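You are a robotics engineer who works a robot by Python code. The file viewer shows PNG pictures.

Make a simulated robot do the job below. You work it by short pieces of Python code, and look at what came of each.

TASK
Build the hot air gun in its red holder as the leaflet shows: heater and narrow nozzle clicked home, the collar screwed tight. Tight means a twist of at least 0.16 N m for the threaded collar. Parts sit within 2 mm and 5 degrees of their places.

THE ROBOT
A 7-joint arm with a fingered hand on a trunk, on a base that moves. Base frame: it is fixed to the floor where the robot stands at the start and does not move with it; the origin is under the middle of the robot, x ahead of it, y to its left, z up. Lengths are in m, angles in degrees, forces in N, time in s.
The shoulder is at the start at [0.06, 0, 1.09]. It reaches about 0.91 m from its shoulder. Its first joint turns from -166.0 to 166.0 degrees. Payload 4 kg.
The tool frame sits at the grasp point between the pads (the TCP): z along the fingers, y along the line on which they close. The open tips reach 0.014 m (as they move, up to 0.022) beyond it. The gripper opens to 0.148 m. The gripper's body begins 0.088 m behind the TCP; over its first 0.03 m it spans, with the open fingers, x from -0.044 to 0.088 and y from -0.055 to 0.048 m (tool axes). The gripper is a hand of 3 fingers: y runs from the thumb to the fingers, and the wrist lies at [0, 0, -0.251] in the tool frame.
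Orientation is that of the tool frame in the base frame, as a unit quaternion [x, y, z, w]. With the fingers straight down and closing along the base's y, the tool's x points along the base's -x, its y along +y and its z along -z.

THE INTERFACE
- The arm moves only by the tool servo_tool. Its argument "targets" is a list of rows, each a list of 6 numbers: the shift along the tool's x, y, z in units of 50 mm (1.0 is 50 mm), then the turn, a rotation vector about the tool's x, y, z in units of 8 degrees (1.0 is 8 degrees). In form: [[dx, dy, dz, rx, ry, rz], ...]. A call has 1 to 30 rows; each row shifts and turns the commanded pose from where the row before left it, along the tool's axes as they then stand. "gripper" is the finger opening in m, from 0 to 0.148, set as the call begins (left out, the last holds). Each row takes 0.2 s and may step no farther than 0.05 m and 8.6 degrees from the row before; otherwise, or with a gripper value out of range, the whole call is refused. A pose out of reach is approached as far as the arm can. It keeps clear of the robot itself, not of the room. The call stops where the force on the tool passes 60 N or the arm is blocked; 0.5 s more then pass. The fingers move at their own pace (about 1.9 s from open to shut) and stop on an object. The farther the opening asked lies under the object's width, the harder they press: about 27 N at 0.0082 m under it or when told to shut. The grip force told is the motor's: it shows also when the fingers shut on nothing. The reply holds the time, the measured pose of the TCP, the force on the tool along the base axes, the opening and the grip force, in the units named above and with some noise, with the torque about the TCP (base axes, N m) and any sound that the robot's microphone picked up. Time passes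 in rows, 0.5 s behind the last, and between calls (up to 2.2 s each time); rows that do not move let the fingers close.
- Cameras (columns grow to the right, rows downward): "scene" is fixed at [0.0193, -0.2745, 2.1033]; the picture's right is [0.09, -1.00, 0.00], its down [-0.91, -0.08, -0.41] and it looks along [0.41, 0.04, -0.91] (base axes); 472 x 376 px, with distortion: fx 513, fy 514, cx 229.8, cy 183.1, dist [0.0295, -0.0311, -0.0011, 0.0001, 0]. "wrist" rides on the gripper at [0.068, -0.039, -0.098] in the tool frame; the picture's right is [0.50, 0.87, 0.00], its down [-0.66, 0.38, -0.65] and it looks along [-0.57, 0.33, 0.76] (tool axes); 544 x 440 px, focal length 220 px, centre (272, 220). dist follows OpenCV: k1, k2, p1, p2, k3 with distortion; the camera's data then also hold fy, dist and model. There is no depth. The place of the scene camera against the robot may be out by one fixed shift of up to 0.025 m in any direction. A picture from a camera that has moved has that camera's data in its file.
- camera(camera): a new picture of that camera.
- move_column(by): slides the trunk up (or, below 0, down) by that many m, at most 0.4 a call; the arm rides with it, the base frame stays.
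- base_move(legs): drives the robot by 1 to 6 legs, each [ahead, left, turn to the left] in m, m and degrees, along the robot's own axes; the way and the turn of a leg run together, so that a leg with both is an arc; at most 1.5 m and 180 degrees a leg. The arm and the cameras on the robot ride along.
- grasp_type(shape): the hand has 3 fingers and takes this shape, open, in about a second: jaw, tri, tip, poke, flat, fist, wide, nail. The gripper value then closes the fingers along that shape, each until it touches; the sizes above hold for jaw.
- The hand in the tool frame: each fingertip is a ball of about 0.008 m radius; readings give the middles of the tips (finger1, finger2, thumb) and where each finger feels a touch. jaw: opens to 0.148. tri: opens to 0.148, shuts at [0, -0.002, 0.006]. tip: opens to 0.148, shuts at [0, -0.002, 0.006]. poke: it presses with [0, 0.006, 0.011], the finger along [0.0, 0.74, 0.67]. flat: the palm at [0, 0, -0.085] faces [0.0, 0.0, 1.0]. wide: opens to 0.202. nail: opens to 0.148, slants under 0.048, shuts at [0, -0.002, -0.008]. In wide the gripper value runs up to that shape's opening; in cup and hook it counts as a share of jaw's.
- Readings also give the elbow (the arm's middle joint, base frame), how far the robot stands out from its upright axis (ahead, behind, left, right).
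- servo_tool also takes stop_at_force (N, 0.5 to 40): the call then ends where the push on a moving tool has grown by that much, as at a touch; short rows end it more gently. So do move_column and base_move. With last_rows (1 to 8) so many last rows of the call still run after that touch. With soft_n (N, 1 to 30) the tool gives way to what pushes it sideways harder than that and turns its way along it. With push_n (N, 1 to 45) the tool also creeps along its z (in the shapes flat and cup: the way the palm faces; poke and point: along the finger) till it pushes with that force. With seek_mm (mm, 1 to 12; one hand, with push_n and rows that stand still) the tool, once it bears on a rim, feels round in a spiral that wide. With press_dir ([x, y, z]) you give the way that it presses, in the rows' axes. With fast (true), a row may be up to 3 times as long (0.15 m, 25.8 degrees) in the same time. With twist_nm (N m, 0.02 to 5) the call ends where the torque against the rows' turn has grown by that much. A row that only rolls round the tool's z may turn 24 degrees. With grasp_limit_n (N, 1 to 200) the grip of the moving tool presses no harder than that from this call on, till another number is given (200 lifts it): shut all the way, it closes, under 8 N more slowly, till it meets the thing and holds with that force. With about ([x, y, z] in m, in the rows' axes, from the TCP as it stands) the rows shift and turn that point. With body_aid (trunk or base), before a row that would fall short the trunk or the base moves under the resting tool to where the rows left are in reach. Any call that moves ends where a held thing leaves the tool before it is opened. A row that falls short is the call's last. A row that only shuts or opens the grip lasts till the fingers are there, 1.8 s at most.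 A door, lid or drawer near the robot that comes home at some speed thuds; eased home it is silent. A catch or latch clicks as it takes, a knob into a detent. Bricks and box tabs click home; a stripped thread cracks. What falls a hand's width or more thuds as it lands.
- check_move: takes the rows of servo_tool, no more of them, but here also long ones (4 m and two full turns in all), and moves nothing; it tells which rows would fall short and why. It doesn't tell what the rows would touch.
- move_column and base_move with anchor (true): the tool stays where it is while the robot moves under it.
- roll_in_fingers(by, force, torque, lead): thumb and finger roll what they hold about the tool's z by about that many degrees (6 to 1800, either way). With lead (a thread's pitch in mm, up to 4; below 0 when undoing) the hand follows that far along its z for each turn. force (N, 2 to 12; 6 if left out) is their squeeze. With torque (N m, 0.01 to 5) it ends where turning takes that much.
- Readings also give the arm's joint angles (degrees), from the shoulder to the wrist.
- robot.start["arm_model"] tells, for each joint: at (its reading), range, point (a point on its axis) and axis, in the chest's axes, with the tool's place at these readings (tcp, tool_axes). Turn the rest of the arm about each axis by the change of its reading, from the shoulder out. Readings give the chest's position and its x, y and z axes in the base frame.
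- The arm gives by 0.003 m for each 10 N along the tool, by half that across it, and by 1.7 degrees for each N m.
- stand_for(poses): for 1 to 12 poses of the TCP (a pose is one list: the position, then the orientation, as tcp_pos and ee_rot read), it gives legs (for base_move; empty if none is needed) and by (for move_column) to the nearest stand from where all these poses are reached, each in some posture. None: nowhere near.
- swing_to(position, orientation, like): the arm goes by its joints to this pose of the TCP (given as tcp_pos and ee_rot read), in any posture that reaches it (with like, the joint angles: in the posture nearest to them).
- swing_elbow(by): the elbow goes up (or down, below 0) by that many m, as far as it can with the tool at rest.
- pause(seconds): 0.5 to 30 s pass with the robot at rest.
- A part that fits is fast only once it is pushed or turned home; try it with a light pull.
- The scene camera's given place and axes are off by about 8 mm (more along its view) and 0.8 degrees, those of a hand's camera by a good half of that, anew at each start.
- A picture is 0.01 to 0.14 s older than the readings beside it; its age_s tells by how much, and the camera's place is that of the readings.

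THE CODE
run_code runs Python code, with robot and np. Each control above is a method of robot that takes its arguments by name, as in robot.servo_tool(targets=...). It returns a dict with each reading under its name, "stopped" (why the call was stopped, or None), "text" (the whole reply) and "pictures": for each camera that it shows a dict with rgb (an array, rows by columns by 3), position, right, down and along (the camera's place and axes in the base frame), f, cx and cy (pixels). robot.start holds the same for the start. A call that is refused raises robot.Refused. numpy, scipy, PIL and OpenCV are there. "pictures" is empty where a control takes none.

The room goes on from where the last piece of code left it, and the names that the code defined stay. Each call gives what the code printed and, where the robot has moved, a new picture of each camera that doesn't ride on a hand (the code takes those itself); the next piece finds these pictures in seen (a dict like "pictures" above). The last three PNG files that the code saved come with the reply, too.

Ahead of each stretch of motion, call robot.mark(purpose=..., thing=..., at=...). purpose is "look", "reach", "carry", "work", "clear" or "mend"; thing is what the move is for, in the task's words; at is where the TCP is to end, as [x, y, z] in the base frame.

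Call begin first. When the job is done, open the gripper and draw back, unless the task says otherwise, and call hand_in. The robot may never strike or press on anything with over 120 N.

Request:
begin()

```text
The code runs in /workdir/runs/start0.
clock: 0.0
tcp_pos: [0.1583, -0.2826, 1.1096]
ee_rot: [0.0, 1.0, 0.0, 0.0]
wrist_force: [0.0, 0.0, 1.0]
moment: [0.01, 0.05, 0.01]
opening: 0.1476
finger_force: 0.0
shape: jaw
fingertips: [[0.0706, 0.0405, 0.0061], [-0.0705, 0.0412, 0.0058], [-0.0006, -0.0815, 0.0058]]
joint angles: [-11.2, -28.6, -60.8, 117.7, -25.2, 78.4, -130.8]
elbow: [-0.075, -0.057, 1.3945]
trunk travel left (down, up): [-0.525, 0.065]
robot x, y, heading: [0.0016, 0.0004, -0.1]
stands out: [0.261, 0.285, 0.311, 0.374]
chest position: [-0.0001, 0.0001, 1.0901]
chest axes: [[1.0, 0.0, 0.0001], [0.0, 1.0, 0.0], [-0.0001, 0.0, 1.0]]
at 0 s; pictures: scene
```

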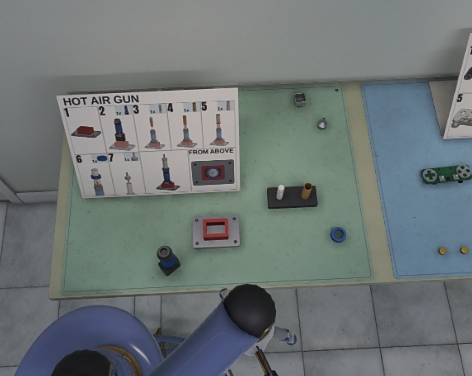

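```python
import cv2, json
from PIL import Image
print({k:v for k,v in robot.start.items() if k not in('pictures',)})
s=robot.start['pictures']['scene']
print({k:v for k,v in s.items() if k!='rgb'})
def sv(name,a,scale=1,box=None):
    if box is not None:
        a=a[box[1]:box[3],box[0]:box[2]]
    a=cv2.resize(np.ascontiguousarray(a),None,fx=scale,fy=scale,interpolation=cv2.INTER_CUBIC)
    Image.fromarray(a).save(name)
sv('a.png',s['rgb'],6,(50,80,250,205))
sv('b.png',s['rgb'],5,(140,80,380,290))
w=robot.camera(camera='wrist')
print(w['text'])
wp=w['pictures']['wrist']
print({k:v for k,v in wp.items() if k!='rgb'})
sv('c.png',wp['rgb'],2)
```

```text
{'stopped': None, 'text': 'clock: 0.0\ntcp_pos: [0.1583, -0.2826, 1.1096]\nee_rot: [0.0, 1.0, 0.0, 0.0]\nwrist_force: [0.0, 0.0, 1.0]\nmoment: [0.01, 0.05, 0.01]\nopening: 0.1476\nfinger_force: 0.0\nshape: jaw\nfingertips: [[0.0706, 0.0405, 0.0061], [-0.0705, 0.0412, 0.0058], [-0.0006, -0.0815, 0.0058]]\njoint angles: [-11.2, -28.6, -60.8, 117.7, -25.2, 78.4, -130.8]\nelbow: [-0.075, -0.057, 1.3945]\ntrunk travel left (down, up): [-0.525, 0.065]\nrobot x, y, heading: [0.0016, 0.0004, -0.1]\nstands out: [0.261, 0.285, 0.311, 0.374]\nchest position: [-0.0001, 0.0001, 1.0901]\nchest axes: [[1.0, 0.0, 0.0001], [0.0, 1.0, 0.0], [-0.0001, 0.0, 1.0]]', 'clock': 0.0, 'tcp_pos': [0.1583, -0.2826, 1.1096], 'ee_rot': [0.0, 1.0, 0.0, 0.0], 'wrist_force': [0.0, 0.0, 1.0], 'moment': [0.01, 0.05, 0.01], 'opening': 0.1476, 'finger_force': 0.0, 'shape': 'jaw', 'fingertips': [[0.0706, 0.0405, 0.0061], [-0.0705, 0.0412, 0.0058], [-0.0006, -0.0815, 0.0058]], 'joint angles': [-11.2, -28.6, -60.8, 117.7, -25.2, 78.4, -130.8], 'elbow': [-0.075, -0.057, 1.3945], 'trunk travel left (down, up)': [-0.525, 0.065], 'robot x, y, heading': [0.0016, 0.0004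, -0.1], 'stands out': [0.261, 0.285, 0.311, 0.374], 'chest position': [-0.0001, 0.0001, 1.0901], 'chest axes': [[1.0, 0.0, 0.0001], [0.0, 1.0, 0.0], [-0.0001, 0.0, 1.0]], 'arm_model': {'at': [-11.23, -28.6, -60.78, 117.72, -25.25, 78.38, -130.84], 'range': [[-164.0, 164.0], [-84.0, 118.0], [-147.0, 147.0], [2.0, 147.0], [-164.0, 164.0], [-115.0, 115.0], [-172.0, 172.0]], 'point': [[0.0601, 0.0, -0.1617], [0.0601, 0.0, 0.0002], [0.0127, -0.0094, 0.0889], [-0.0764, -0.0596, 0.3043], [-0.0049, -0.142, 0.3158], [0.1581, -0.2829, 0.2714], [0.1581, -0.2829, 0.2014]], 'axis': [[-0.0001, 0.0, -1.0], [-0.1947, 0.9809, 0.0], [-0.4695, -0.0932, 0.878], [0.6566, 0.628, 0.4177], [0.741, -0.6406, -0.2015], [0.654, 0.7565, -0.0001], [-0.0001, 0.0, -1.0]], 'slides': [False, False, False, False, False, False, False], 'tcp': [0.1581, -0.2829, 0.0208], 'tool_axes': [[-1.0, 0.0, 0.0001], [0.0, 1.0, 0.0], [-0.0001, 0.0, -1.0]]}}
{'position': array([ 0.0193, -0.2745,  2.1033]), 'right': array([ 0.0873, -0.9962,  0.    ]), 'down': array([-0.9069, -0.0794, -0.4139]), 'along': array([ 0.4123,  0.0361, -0.9103]), 'f': 513.0, 'cx': 229.8, 'cy': 183.1, 'fy': 514.0, 'dist': array([ 0.0295, -0.0311, -0.0011,  0.0001,  0.    ]), 'model': 'radial', 'age_s': 0.11}
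taken
{'position': array([ 0.0897, -0.3221,  1.2096]), 'right': array([-4.998e-01,  8.661e-01,  2.000e-04]), 'down': array([0.6548, 0.3776, 0.6547]), 'along': array([ 0.567 ,  0.3274, -0.7559]), 'f': 219.7, 'cx': 272.0, 'cy': 220.0, 'age_s': 0.038}
at 0 s; pictures: a.png, b.png, c.png
```

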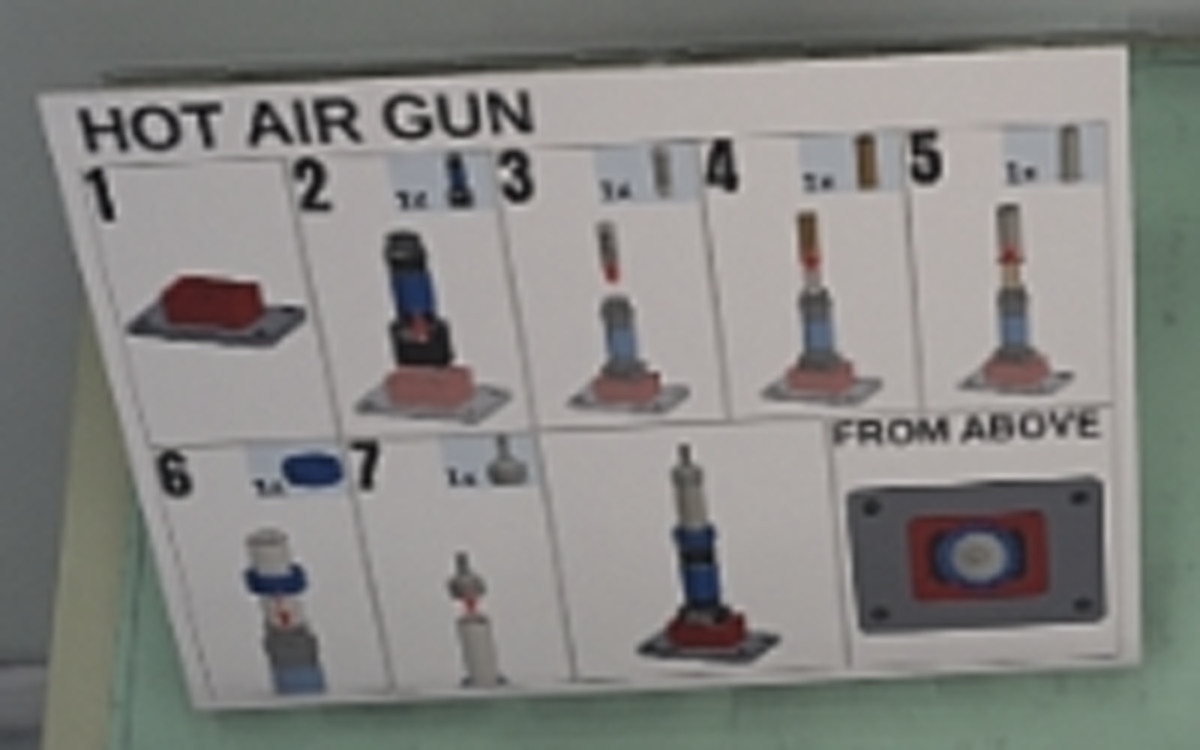

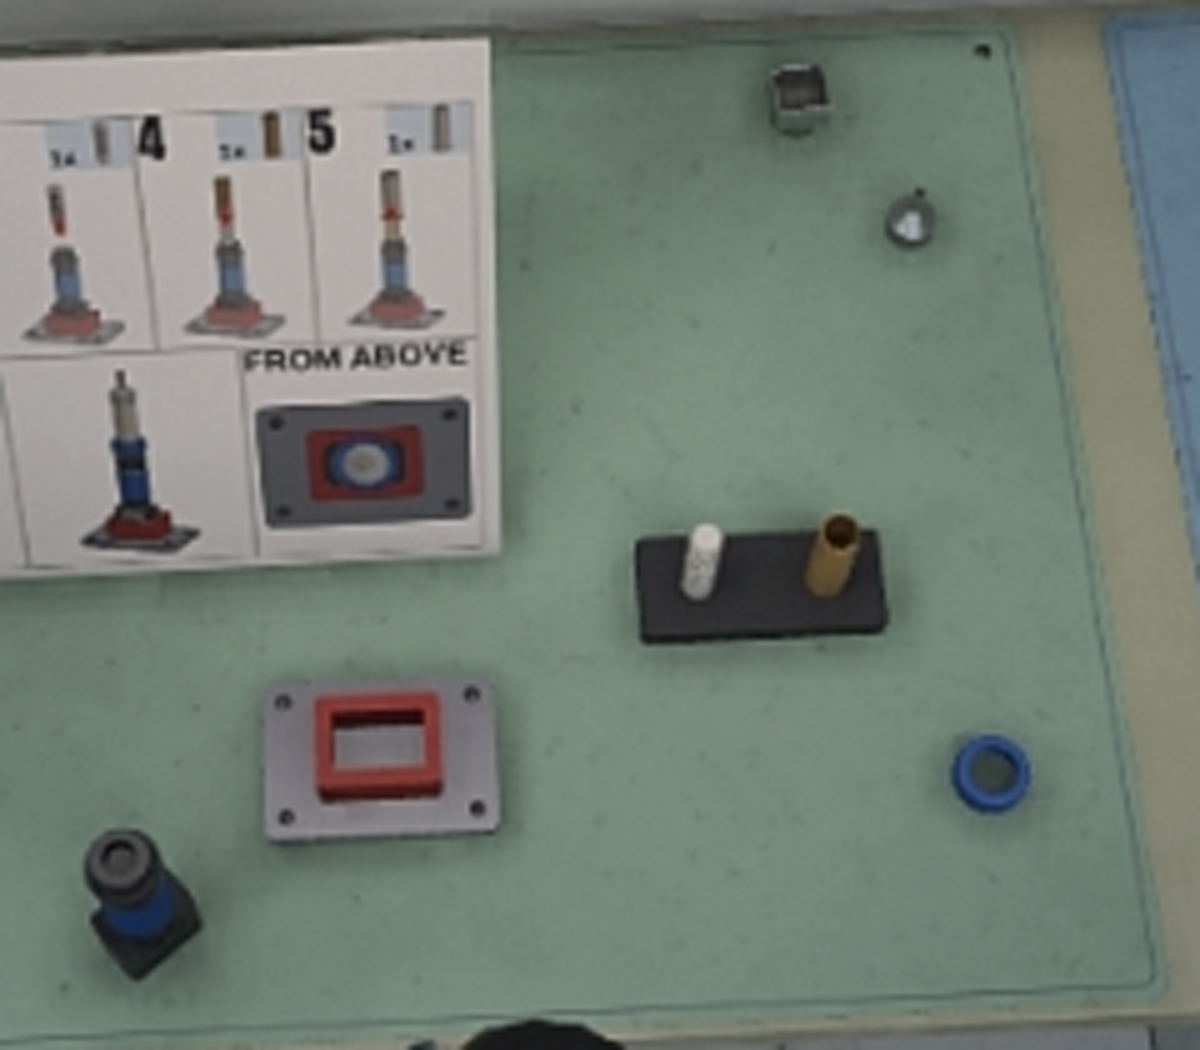

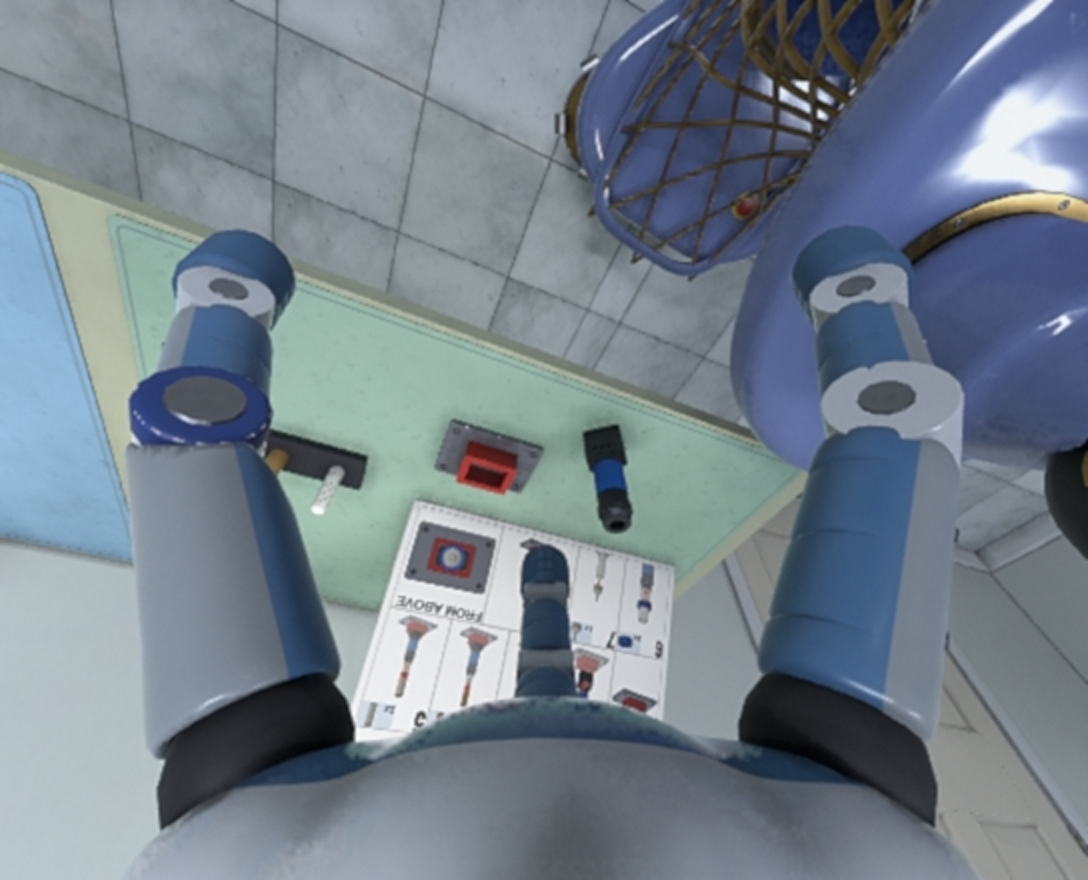

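```python
def grab(cam,n=1):
    ps=[robot.camera(camera=cam)['pictures'][cam] for i in range(n)]
    p=dict(ps[-1]); p['rgb']=np.clip(np.mean([q['rgb'].astype(float) for q in ps],0)+.5,0,255).astype(np.uint8)
    return p
S0=grab('scene',12); W0=grab('wrist',8)
sv('a.png',S0['rgb'],3)
sv('b.png',S0['rgb'],10,(250,80,360,170))
sv('c.png',W0['rgb'],5,(110,180,360,380))
```

```text
at 0 s; pictures: a.png, b.png, c.png
```

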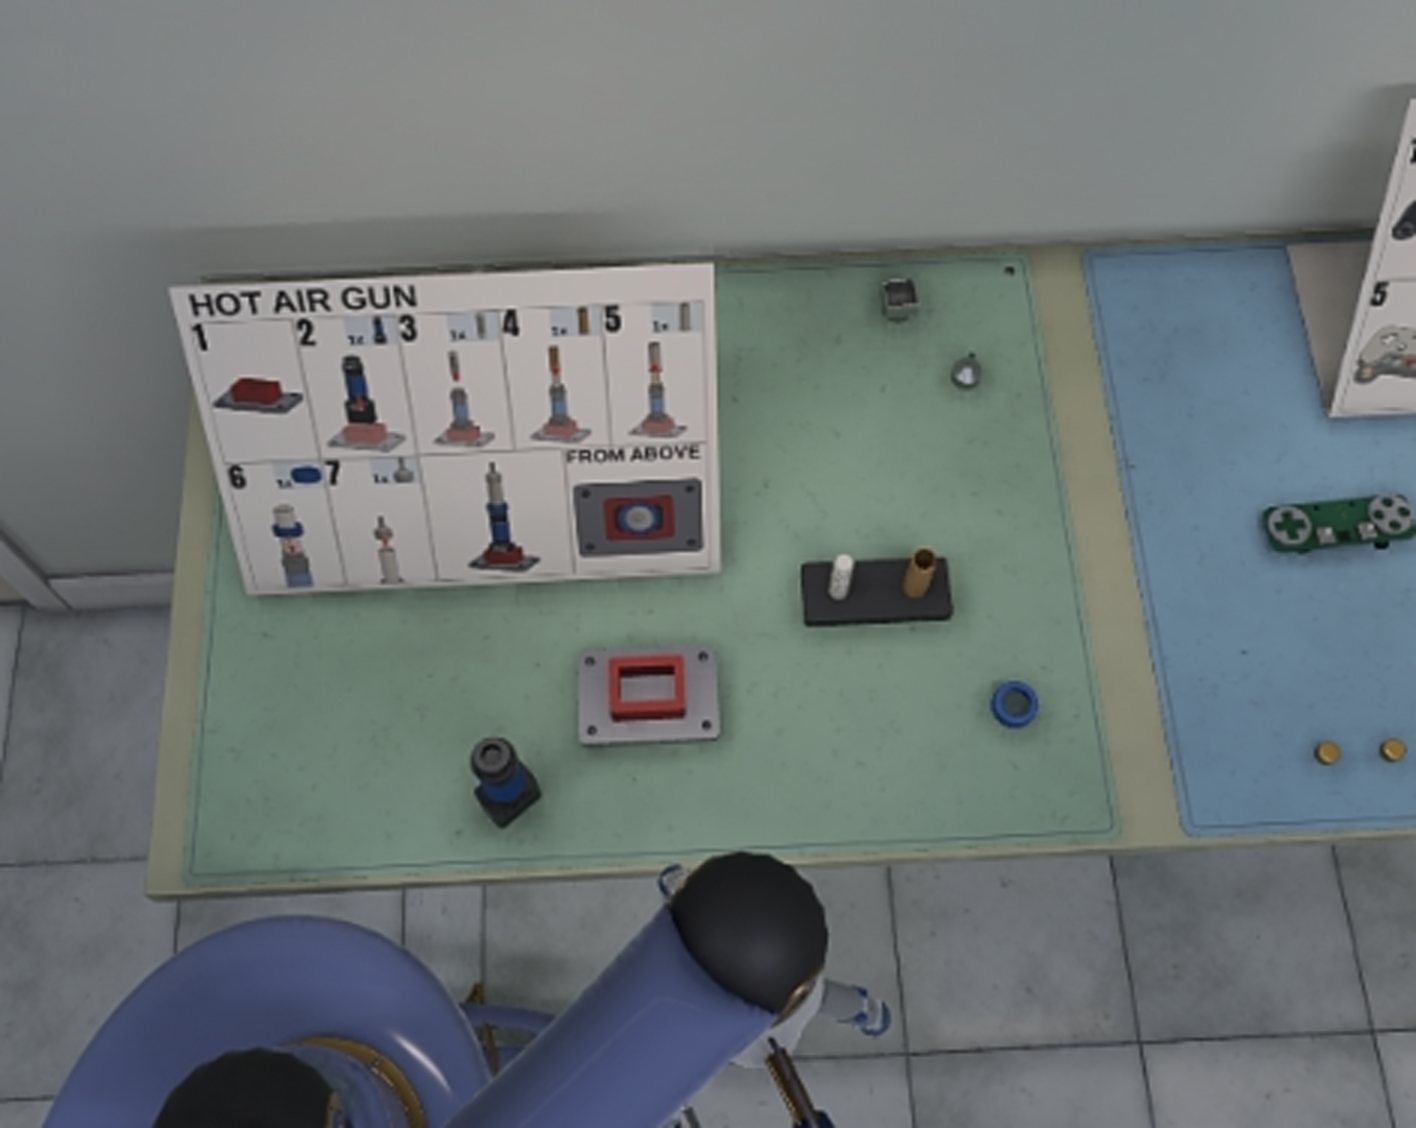

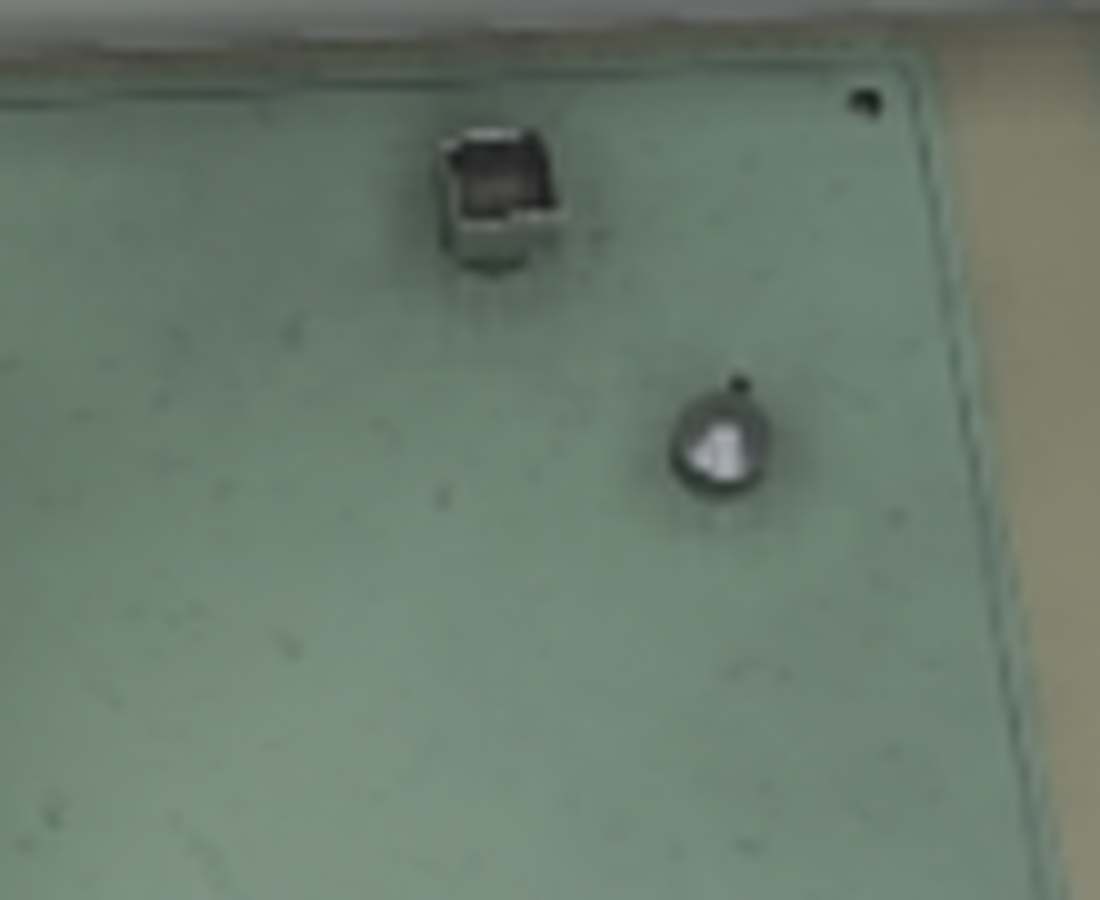

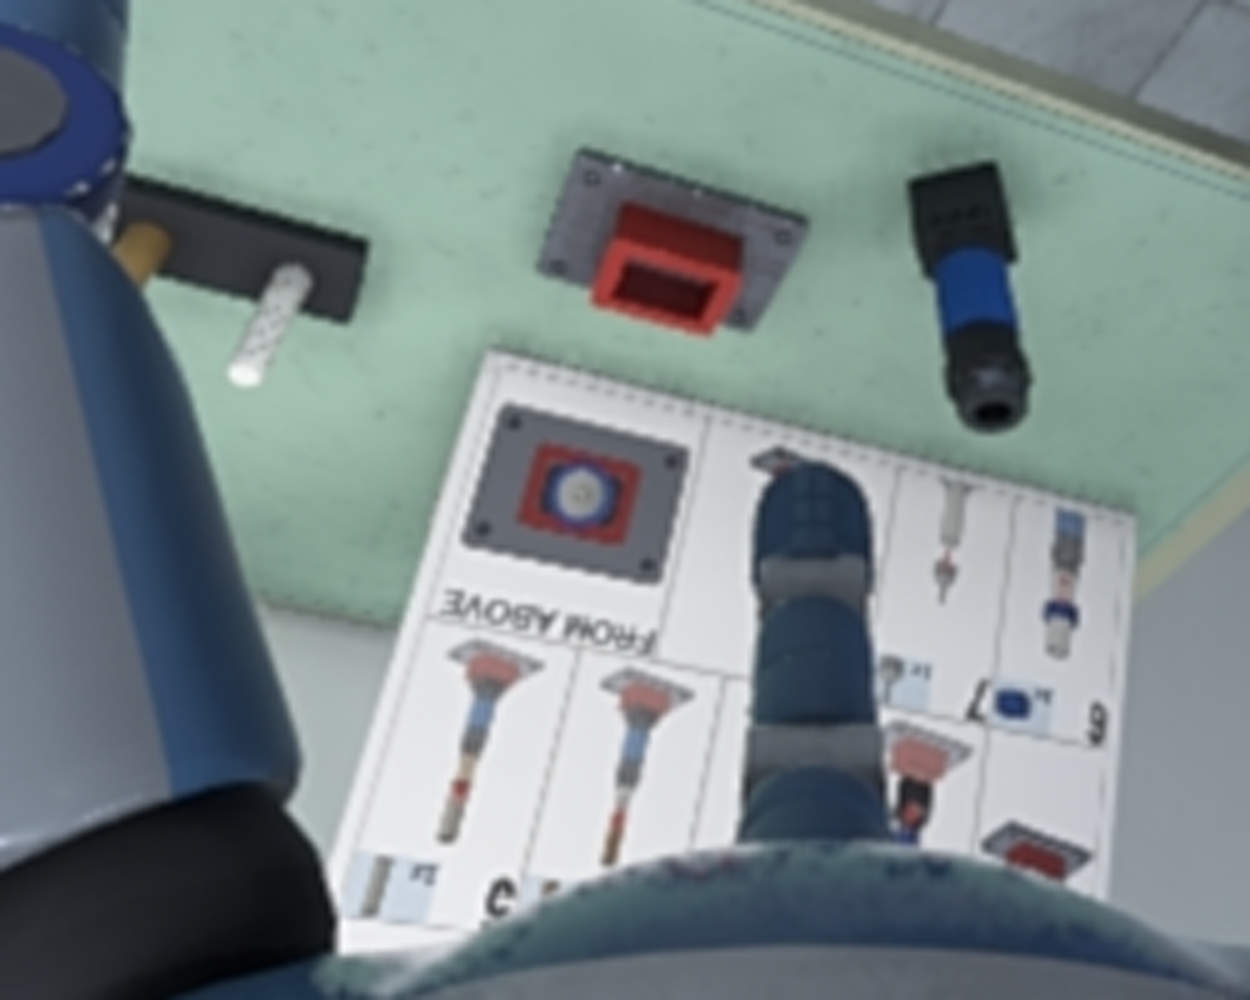

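```python
def enh(a,lo=1,hi=99):
    a=a.astype(float); l=np.percentile(a,lo,axis=(0,1)); h=np.percentile(a,hi,axis=(0,1))
    return np.clip((a-l)/(h-l)*255,0,255).astype(np.uint8)
sv('a.png',enh(S0['rgb'][80:300,45:380]),4)
sv('b.png',S0['rgb'],10,(255,170,365,260))
sv('c.png',W0['rgb'],5,(0,70,220,320))
```

```text
at 0 s; pictures: a.png, b.png, c.png
```

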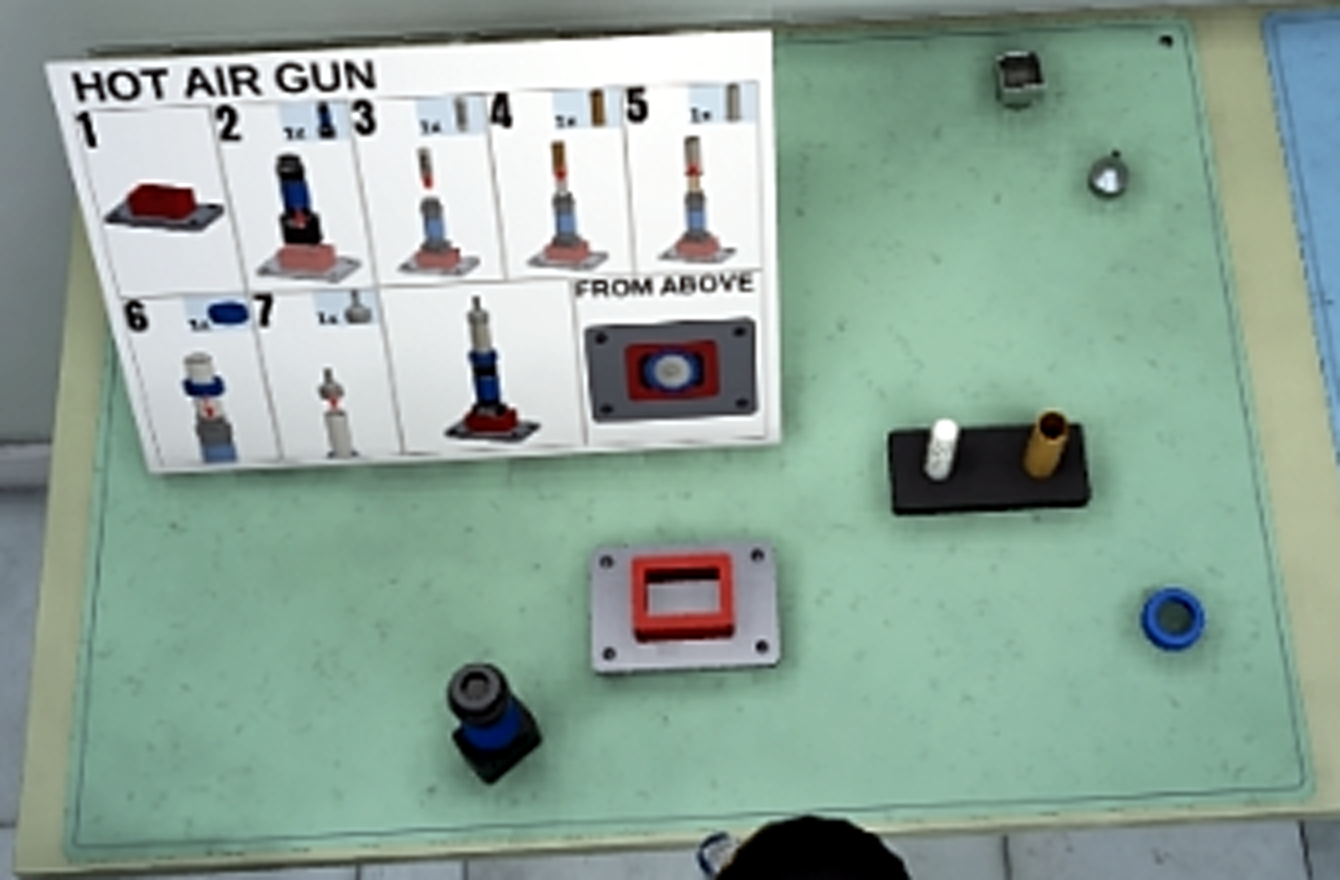

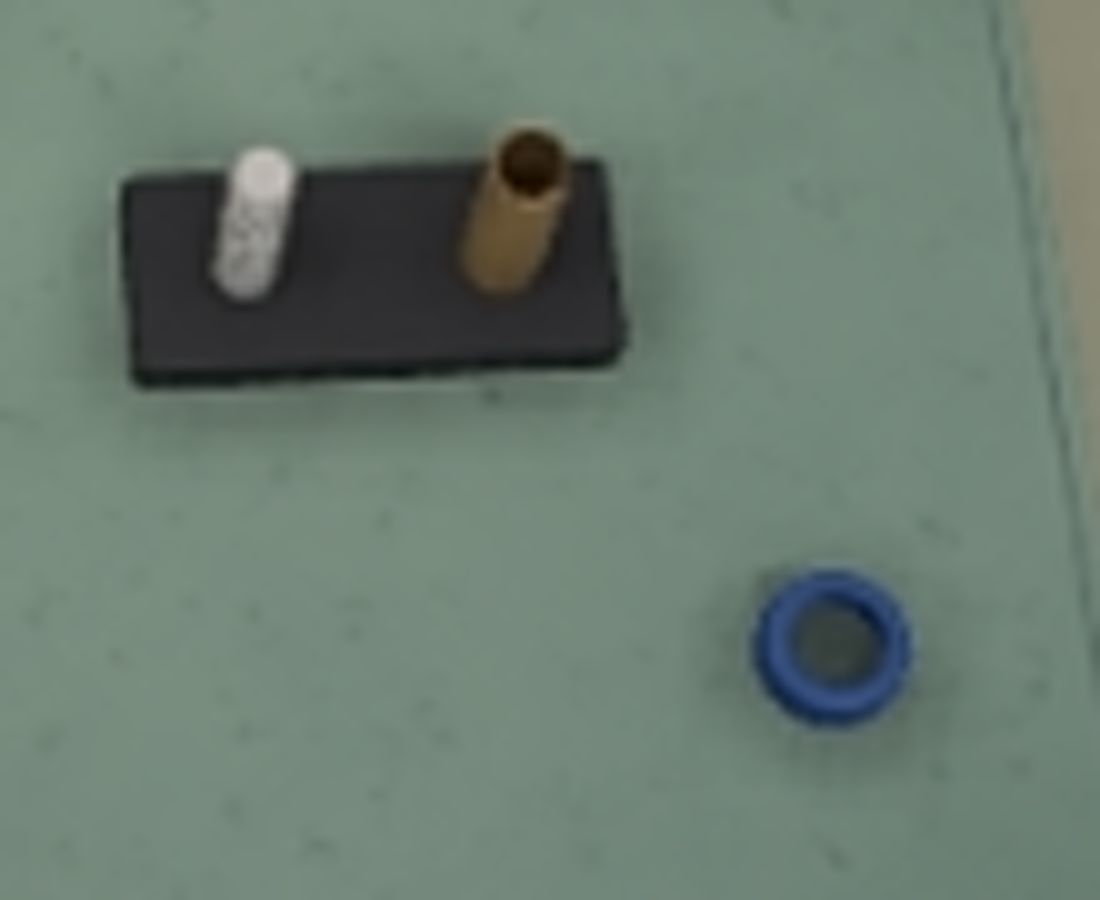

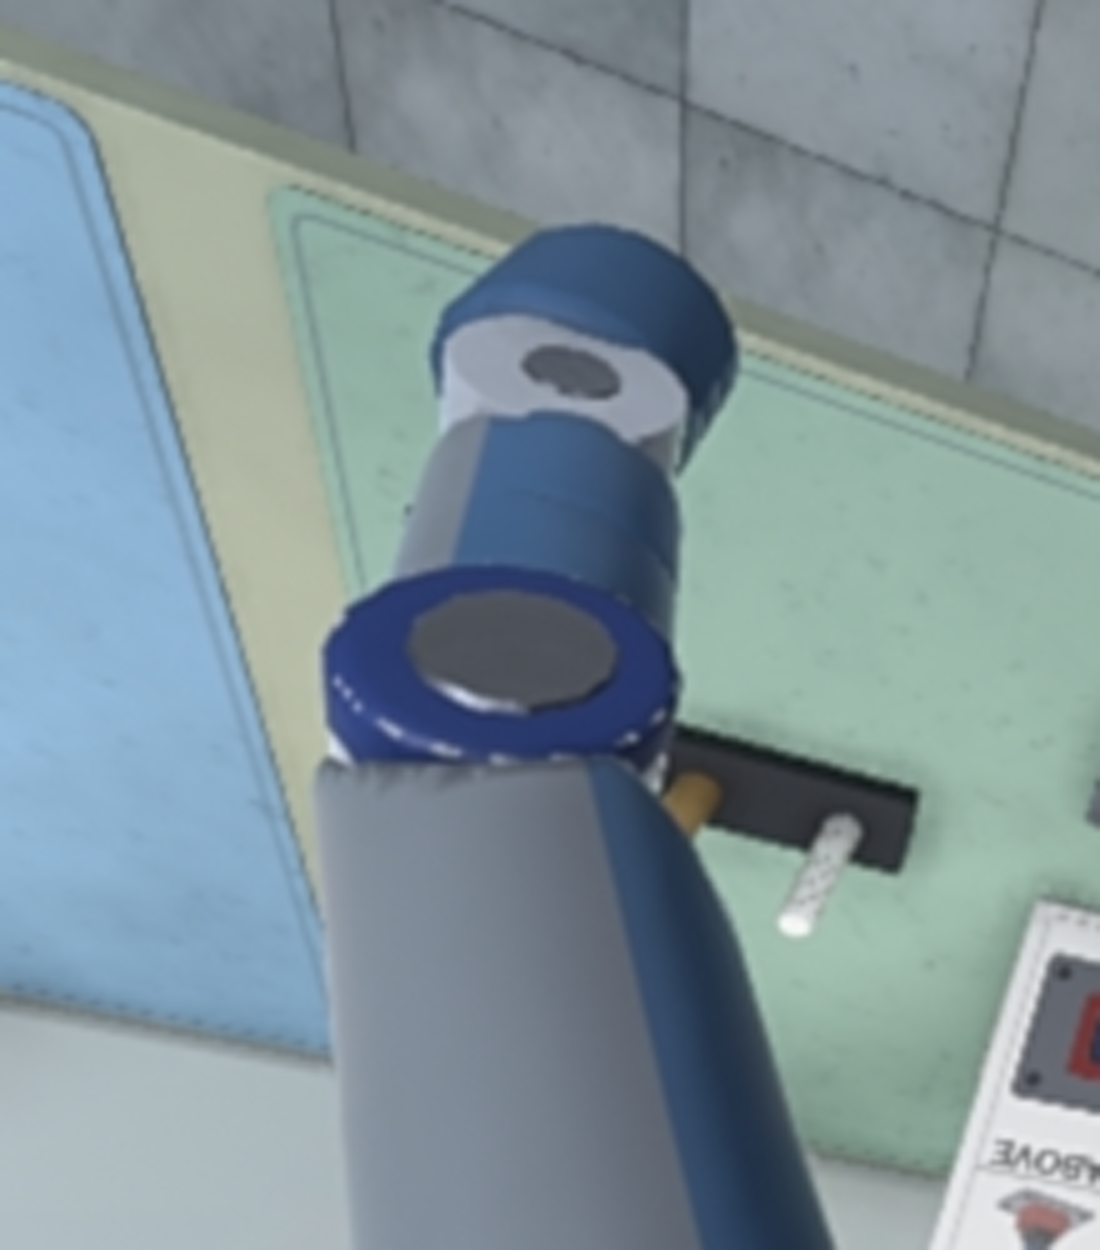

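```python
from scipy.spatial.transform import Rotation as Rot
from scipy.optimize import least_squares
np.set_printoptions(precision=4,suppress=True,linewidth=150)
def Kd(p):
    K=np.array([[p['f'],0,p['cx']],[0,p.get('fy',p['f']),p['cy']],[0,0,1.]]); return K,np.array(p.get('dist',np.zeros(5)),float)
def Rc(p): return np.array([p['right'],p['down'],p['along']],float).T
def ray(p,uv):
    K,d=Kd(p); n=cv2.undistortPoints(np.array([[uv]],float),K,d)[0,0]
    v=Rc(p)@np.array([n[0],n[1],1.]); return np.array(p['position'],float),v/np.linalg.norm(v)
def proj(p,X):
    X=np.atleast_2d(np.array(X,float)); K,d=Kd(p); c=(X-p['position'])@Rc(p)
    return cv2.projectPoints(c.reshape(-1,1,3),np.zeros(3),np.zeros(3),K,d)[0].reshape(-1,2)
def onz(p,uv,z):
    o,v=ray(p,uv); return o+v*(z-o[2])/v[2]
def tri(obs):
    A=np.zeros((3,3));b=np.zeros(3);rs=[ray(p,uv) for p,uv in obs]
    for o,v in rs:
        M=np.eye(3)-np.outer(v,v);A+=M;b+=M@o
    X=np.linalg.solve(A,b); return X,[float(np.linalg.norm(np.cross(X-o,v))) for o,v in rs]
def up(x,y,sc,box): return ((x+.5)/sc-.5+box[0],(y+.5)/sc-.5+box[1])
Bs=(140,80);Bw=(110,180)
pairs={'screw FL':((286,817),(783,236)),'screw FR':((477,808),(592,177)),'screw BR':((471,694),(558,266)),'heater top':((706,538),(246,372)),'body top':((120,857),(992,410)),'leaf BR':((500,553),(490,350)),'leaf BL':((-267+15,590),(1135,515)),'red FRtop':((441,783),(612,237))}
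for k,(a,b) in pairs.items():
    print(k,tri([(S0,up(*a,5,Bs)),(W0,up(*b,5,Bw))]))
sv('a.png',S0['rgb'],10,(145,205,255,290))
sv('b.png',W0['rgb'],10,(210,200,325,275))
```

```text
screw FL (array([ 0.427 , -0.1481,  0.7988]), [0.0032633458125424226, 0.0032633458125424647])
screw FR (array([ 0.443 , -0.2474,  0.7938]), [0.00399735972156958, 0.0039973597215695825])
screw BR (array([ 0.5068, -0.2393,  0.7954]), [0.003472846006066719, 0.003472846006066753])
heater top (array([ 0.5814, -0.3575,  0.8621]), [0.003317991178385606, 0.0033179911783856016])
body top (array([ 0.359 , -0.086 ,  0.9321]), [0.0022547183133298774, 0.002254718313330078])
leaf BR (array([ 0.5934, -0.2478,  0.7911]), [0.0038788358441061697, 0.0038788358441062512])
leaf BL (array([0.5226, 0.1595, 0.8093]), [0.007056181046048507, 0.007056181046048671])
red FRtop (array([ 0.4449, -0.2296,  0.8261]), [0.0024973029849578647, 0.002497302984957859])
at 0 s; pictures: a.png, b.png
```

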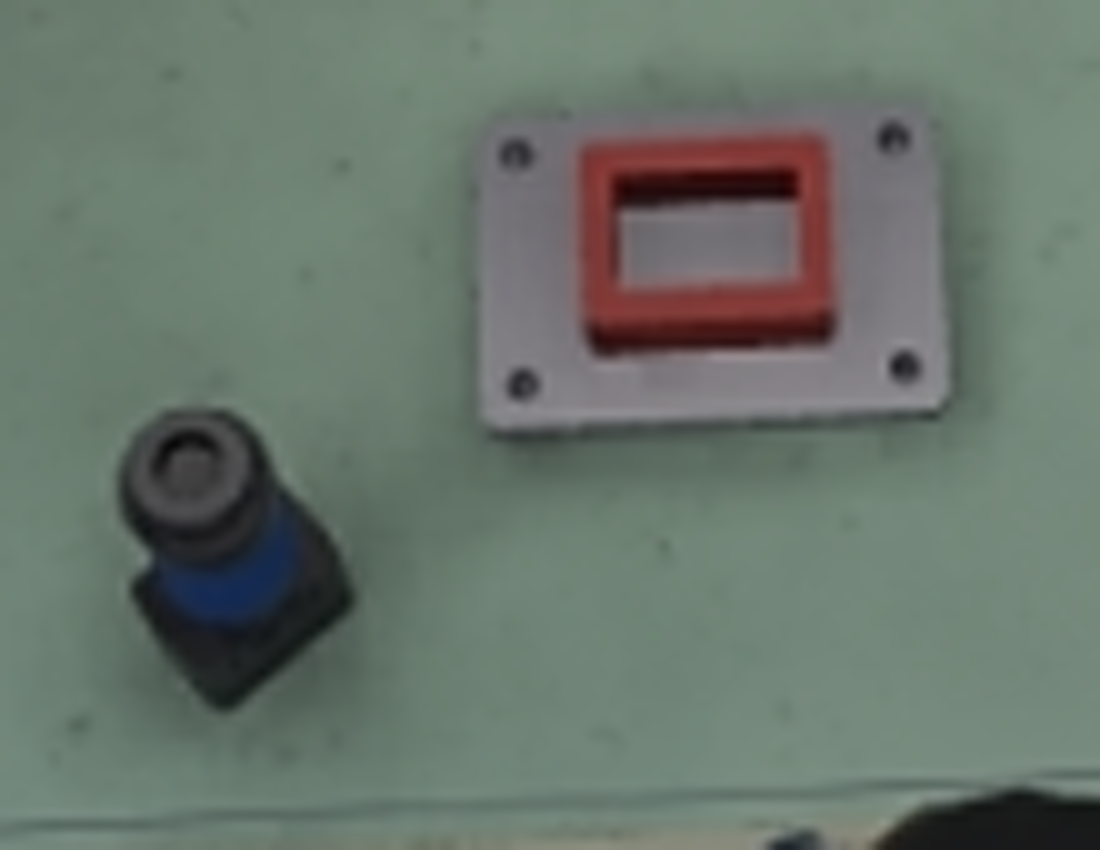

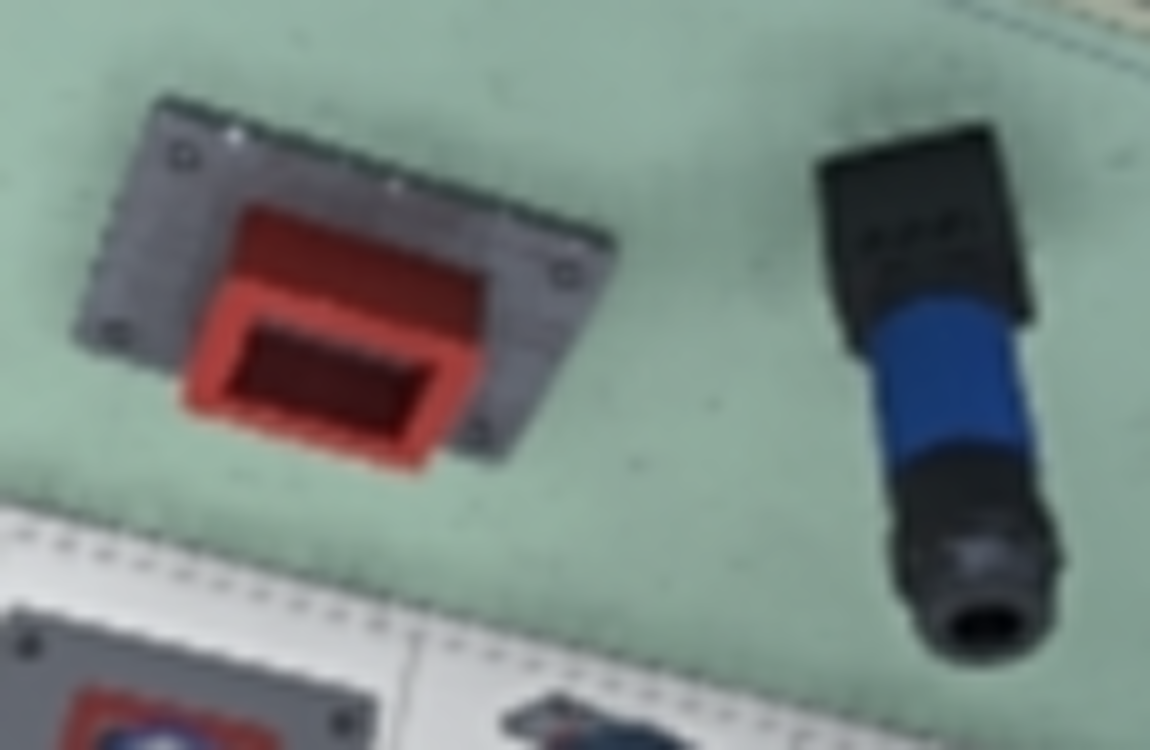

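```python
for k,(uv,z) in {'tableFL':((49,298),.79),'tableFR':((471,280),.79),'table front mid':((200,292),.79),'tableBL':((67,92),.79),'table back':((360,81),.79),'nozzle':((322,125),.80),'wide':((299.7,101),.80),'collar':((338.3,234),.805),'heater base':((279.5,197),.805),'sleeve base':((305,196),.805),'sleeve top':((308,186),.865),'leafBL':((82,198),.79),'leafBR':((240,190),.79)}.items():
    print(k,onz(S0,uv,z))
for z in (1.0,1.03,1.06): 
    a=onz(S0,(56.5,95.5),z);b=onz(S0,(237.5,87.5),z);print(z,a,b,np.linalg.norm(a-b))
q=[0,1,0,0]
for n,P in {'body':[.36,-.086,.9],'holder':[.467,-.194,1.1],'heater':[.58,-.357,.85],'sleeve':[.59,-.43,.85],'collar':[.47,-.52,.8],'nozzle':[.8,-.5,.8]}.items():
    print(n,robot.stand_for(poses=[P+q])['text'])
sv('a.png',W0['rgb'],3,(240,0,544,280))
```

```text
tableFL [0.2544 0.2079 0.79  ]
tableFR [ 0.3952 -0.8657  0.79  ]
table front mid [ 0.3025 -0.173   0.79  ]
tableBL [0.8737 0.2982 0.79  ]
table back [ 0.9925 -0.5919  0.79  ]
nozzle [ 0.8196 -0.4763  0.8   ]
wide [ 0.8972 -0.4084  0.8   ]
collar [ 0.4847 -0.5231  0.805 ]
heater base [ 0.5775 -0.3626  0.805 ]
sleeve base [ 0.5866 -0.4322  0.805 ]
sleeve top [ 0.5898 -0.432   0.865 ]
leafBL [0.5332 0.1815 0.79  ]
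leafBR [ 0.5956 -0.2527  0.79  ]
1.0 [0.7242 0.2309 1.    ] [ 0.7898 -0.227   1.    ] 0.46250673960023214
1.03 [0.705  0.2171 1.03  ] [ 0.7688 -0.2282  1.03  ] 0.44993064770500246
1.06 [0.6859 0.2034 1.06  ] [ 0.7479 -0.2295  1.06  ] 0.4373545558097727
body legs: []
by: 0.0
holder legs: []
by: 0.0
heater legs: [[0.075, -0.075, 0.0]]
by: 0.0
sleeve legs: [[0.075, -0.15, 0.0]]
by: 0.0
collar legs: [[0.075, -0.15, 0.0]]
by: 0.0
nozzle legs: [[0.225, -0.375, 0.0]]
by: 0.0
at 0 s; pictures: scene, a.png
```

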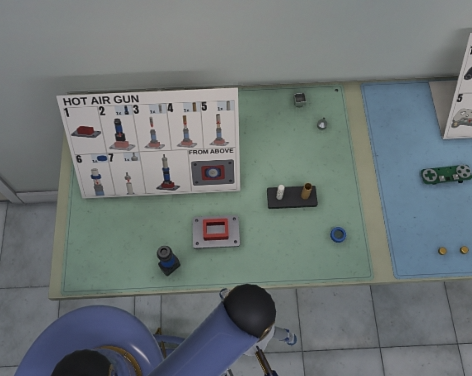

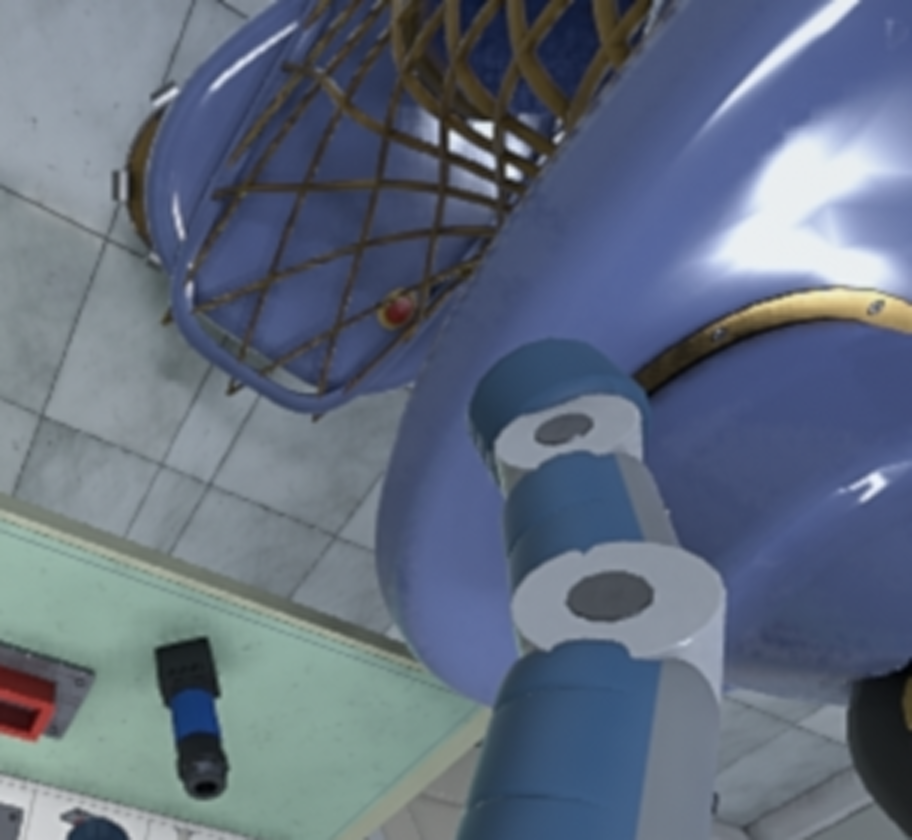

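```python
LOG=[]; PICS={'S0':S0}
cur=robot.start
def Rq(q): return Rot.from_quat(q)
RD=Rot.from_quat([0,1,0,0])
def Ry(yaw): return Rot.from_euler('z',yaw,degrees=True)*RD
def pose(r=None):
    r=r or cur; return np.array(r['tcp_pos'],float),Rq(r['ee_rot'])
def yaw_of(R): return (R*RD.inv()).as_rotvec(degrees=True)
def show(r):
    print('stopped:',r['stopped']); 
    print(' | '.join(l for l in r['text'].split('\n') if not l.startswith(('chest','stands','elbow','trunk','shape'))))
    print('rotvec vs down',yaw_of(Rq(r['ee_rot'])))
def do(fn,quiet=False,**k):
    global cur
    r=getattr(robot,fn)(**k); cur=r; LOG.append((fn,k,r))
    if not quiet: show(r)
    return r
def rows_from(poses,start):
    p,R=start; out=[]
    for q,Q in poses:
        d=R.inv().apply(q-p)/0.05; w=(R.inv()*Q).as_rotvec(degrees=True)/8
        out.append([float(x) for x in list(d)+list(w)]); p,R=q,Q
    return out
from scipy.interpolate import PchipInterpolator
def path(pts,R0,R1,vmax=0.04,wmax=7.0,n=None,rot_span=(0,1),ease=True):
    pts=np.array(pts,float); seg=np.linalg.norm(np.diff(pts,axis=0),axis=1); L=seg.sum()
    u=np.r_[0,np.cumsum(seg+1e-9)]; u/=u[-1]
    f=PchipInterpolator(u,pts,axis=0)
    rv=(R1*R0.inv()).as_rotvec(); ang=np.degrees(np.linalg.norm(rv))
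    for N in ([n] if n else range(1,31)):
        t=np.arange(0,N+1)/N
        s=0.35*t+0.65*(t*t*(3-2*t)) if ease else t
        P=f(s); a=np.clip((s-rot_span[0])/(rot_span[1]-rot_span[0]),0,1)
        if np.linalg.norm(np.diff(P,axis=0),axis=1).max()<=vmax and (np.diff(a)*ang).max()<=wmax: break
    return [(P[i],Rot.from_rotvec(rv*a[i])*R0) for i in range(1,N+1)]
def go(pts,R1=None,vmax=0.04,wmax=7.0,n=None,rot_span=(0,1),ease=True,start=None,check=False,extra=0,**k):
    p0,R0=start or pose()
    if R1 is None: R1=R0
    pts=np.atleast_2d(np.array(pts,float))
    ps=path(np.vstack([p0,pts]),R0,R1,vmax,wmax,n,rot_span,ease)
    rows=rows_from(ps,(p0,R0))+[[0.]*6]*extra
    if check: 
        print(len(rows),robot.check_move(targets=rows)['text']); return
    r=do('servo_tool',targets=rows,**k)
    print('rows',len(rows),'err mm',(np.array(r['tcp_pos'])-pts[-1])*1000)
    return r
def wpic(name,n=6):
    p=grab('wrist',n); p['tcp'],p['R']=pose(); p['tips']=np.array(cur['fingertips']); PICS[name]=p; return p
W0['tcp'],W0['R']=pose(); W0['tips']=np.array(cur['fingertips']); PICS['W0']=W0
robot.mark(purpose='reach',thing='hot air gun body',at=[0.359,-0.086,0.915])
go([[0.29,-0.155,1.06]],Ry(0))
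W1=wpic('W1')
sv('a.png',W1['rgb'],2.5)
```

```text
stopped: None
clock: 1.9 | tcp_pos: [0.2884, -0.155, 1.0612] | ee_rot: [0.0, 1.0, -0.001, -0.001] | wrist_force: [0.0, 0.4, -0.2] | moment: [0.0, 0.01, 0.0] | opening: 0.1476 | finger_force: 0.1 | fingertips: [[0.0706, 0.0405, 0.0061], [-0.0705, 0.0412, 0.0058], [-0.0006, -0.0815, 0.0058]] | joint angles: [-19.1, -16.6, -44.8, 128.3, -13.1, 64.3, -108.7] | joints allow a turn about the tool's z of: [290.0, -120.0] | robot x, y, heading: [0.0016, 0.0004, -0.1]
rotvec vs down [-0.1146  0.1146  0.    ]
rows 7 err mm [-1.6  0.   1.2]
at 2 s; pictures: scene, a.png
```

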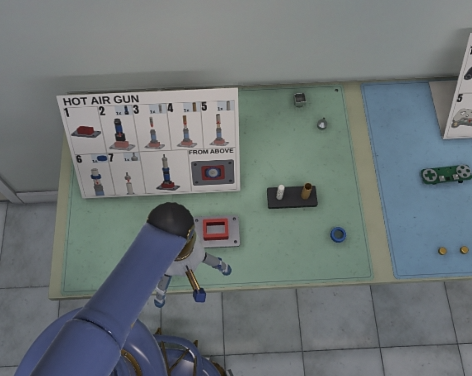

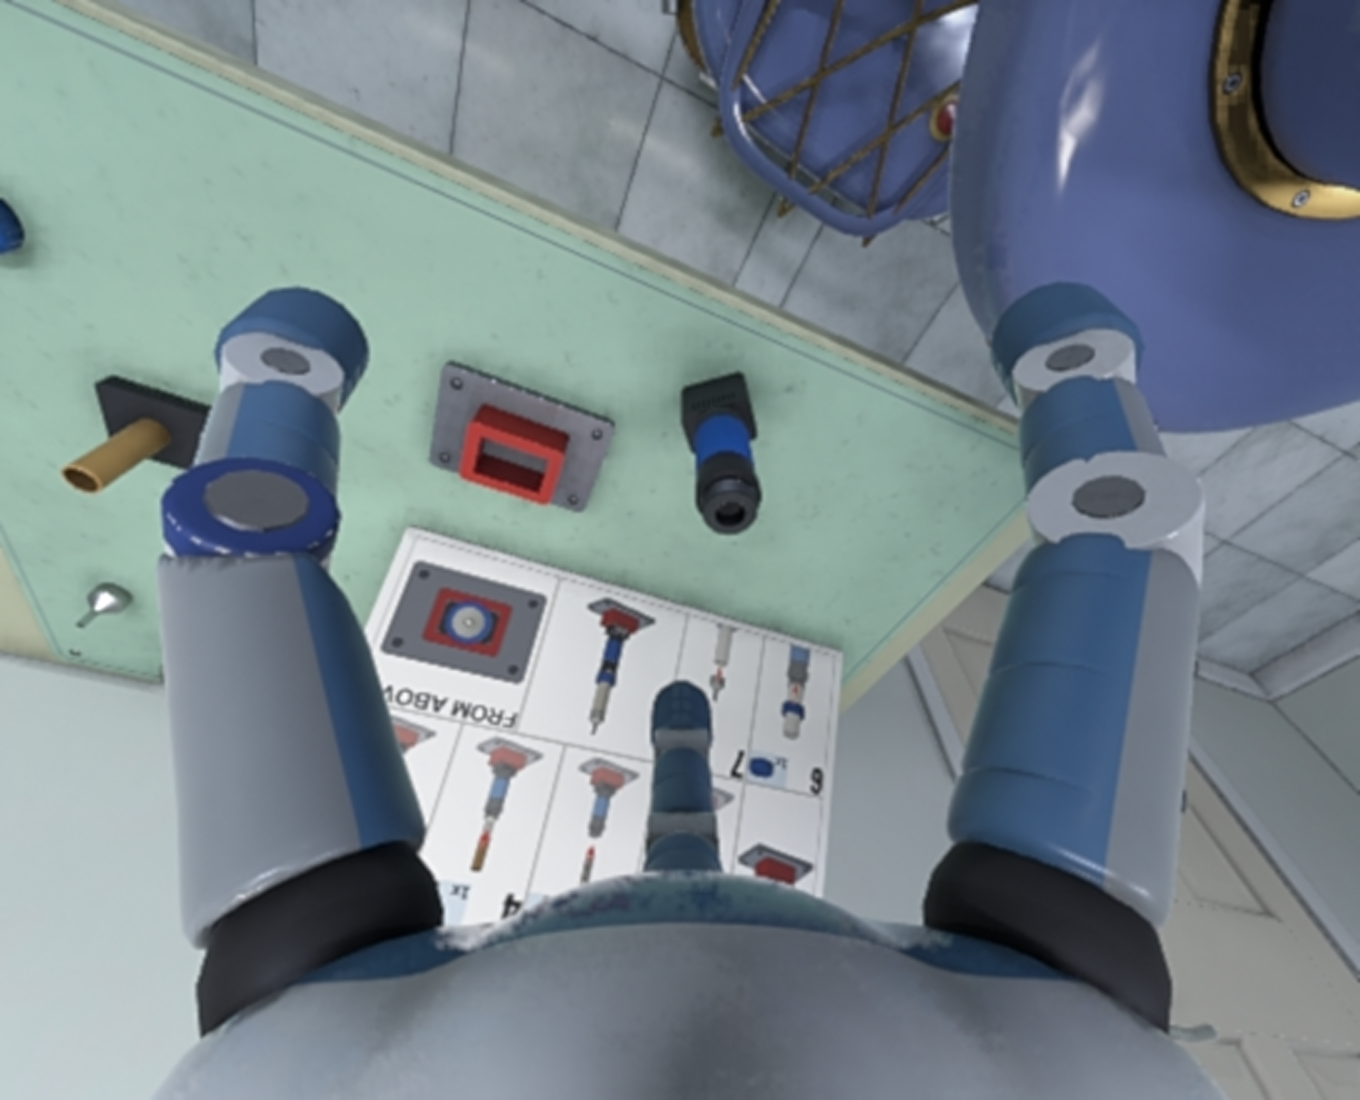

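```python
sv('a.png',W1['rgb'],8,(165,135,315,225))
sv('b.png',W1['rgb'][::-1,::-1],6,(544-345,440-375,544-145,440-205))
print({k:v for k,v in W1.items() if k!='rgb'})
r=robot.camera(camera='wrist'); print(r.keys())
```

```text
{'position': array([ 0.2201, -0.1946,  1.1594]), 'right': array([-0.5   ,  0.866 , -0.0002]), 'down': array([0.6572, 0.3796, 0.6512]), 'along': array([ 0.564 ,  0.3256, -0.7589]), 'f': 219.7, 'cx': 272.0, 'cy': 220.0, 'age_s': 0.025, 'tcp': array([ 0.2884, -0.155 ,  1.0612]), 'R': Rotation.from_matrix(array([[-1.   , -0.   , -0.002],
                            [ 0.   ,  1.   , -0.002],
                            [ 0.002, -0.002, -1.   ]])), 'tips': array([[ 0.0706,  0.0405,  0.0061],
       [-0.0705,  0.0412,  0.0058],
       [-0.0006, -0.0815,  0.0058]])}
dict_keys(['stopped', 'text', 'taken', 'pictures'])
at 2 s; pictures: a.png, b.png
```

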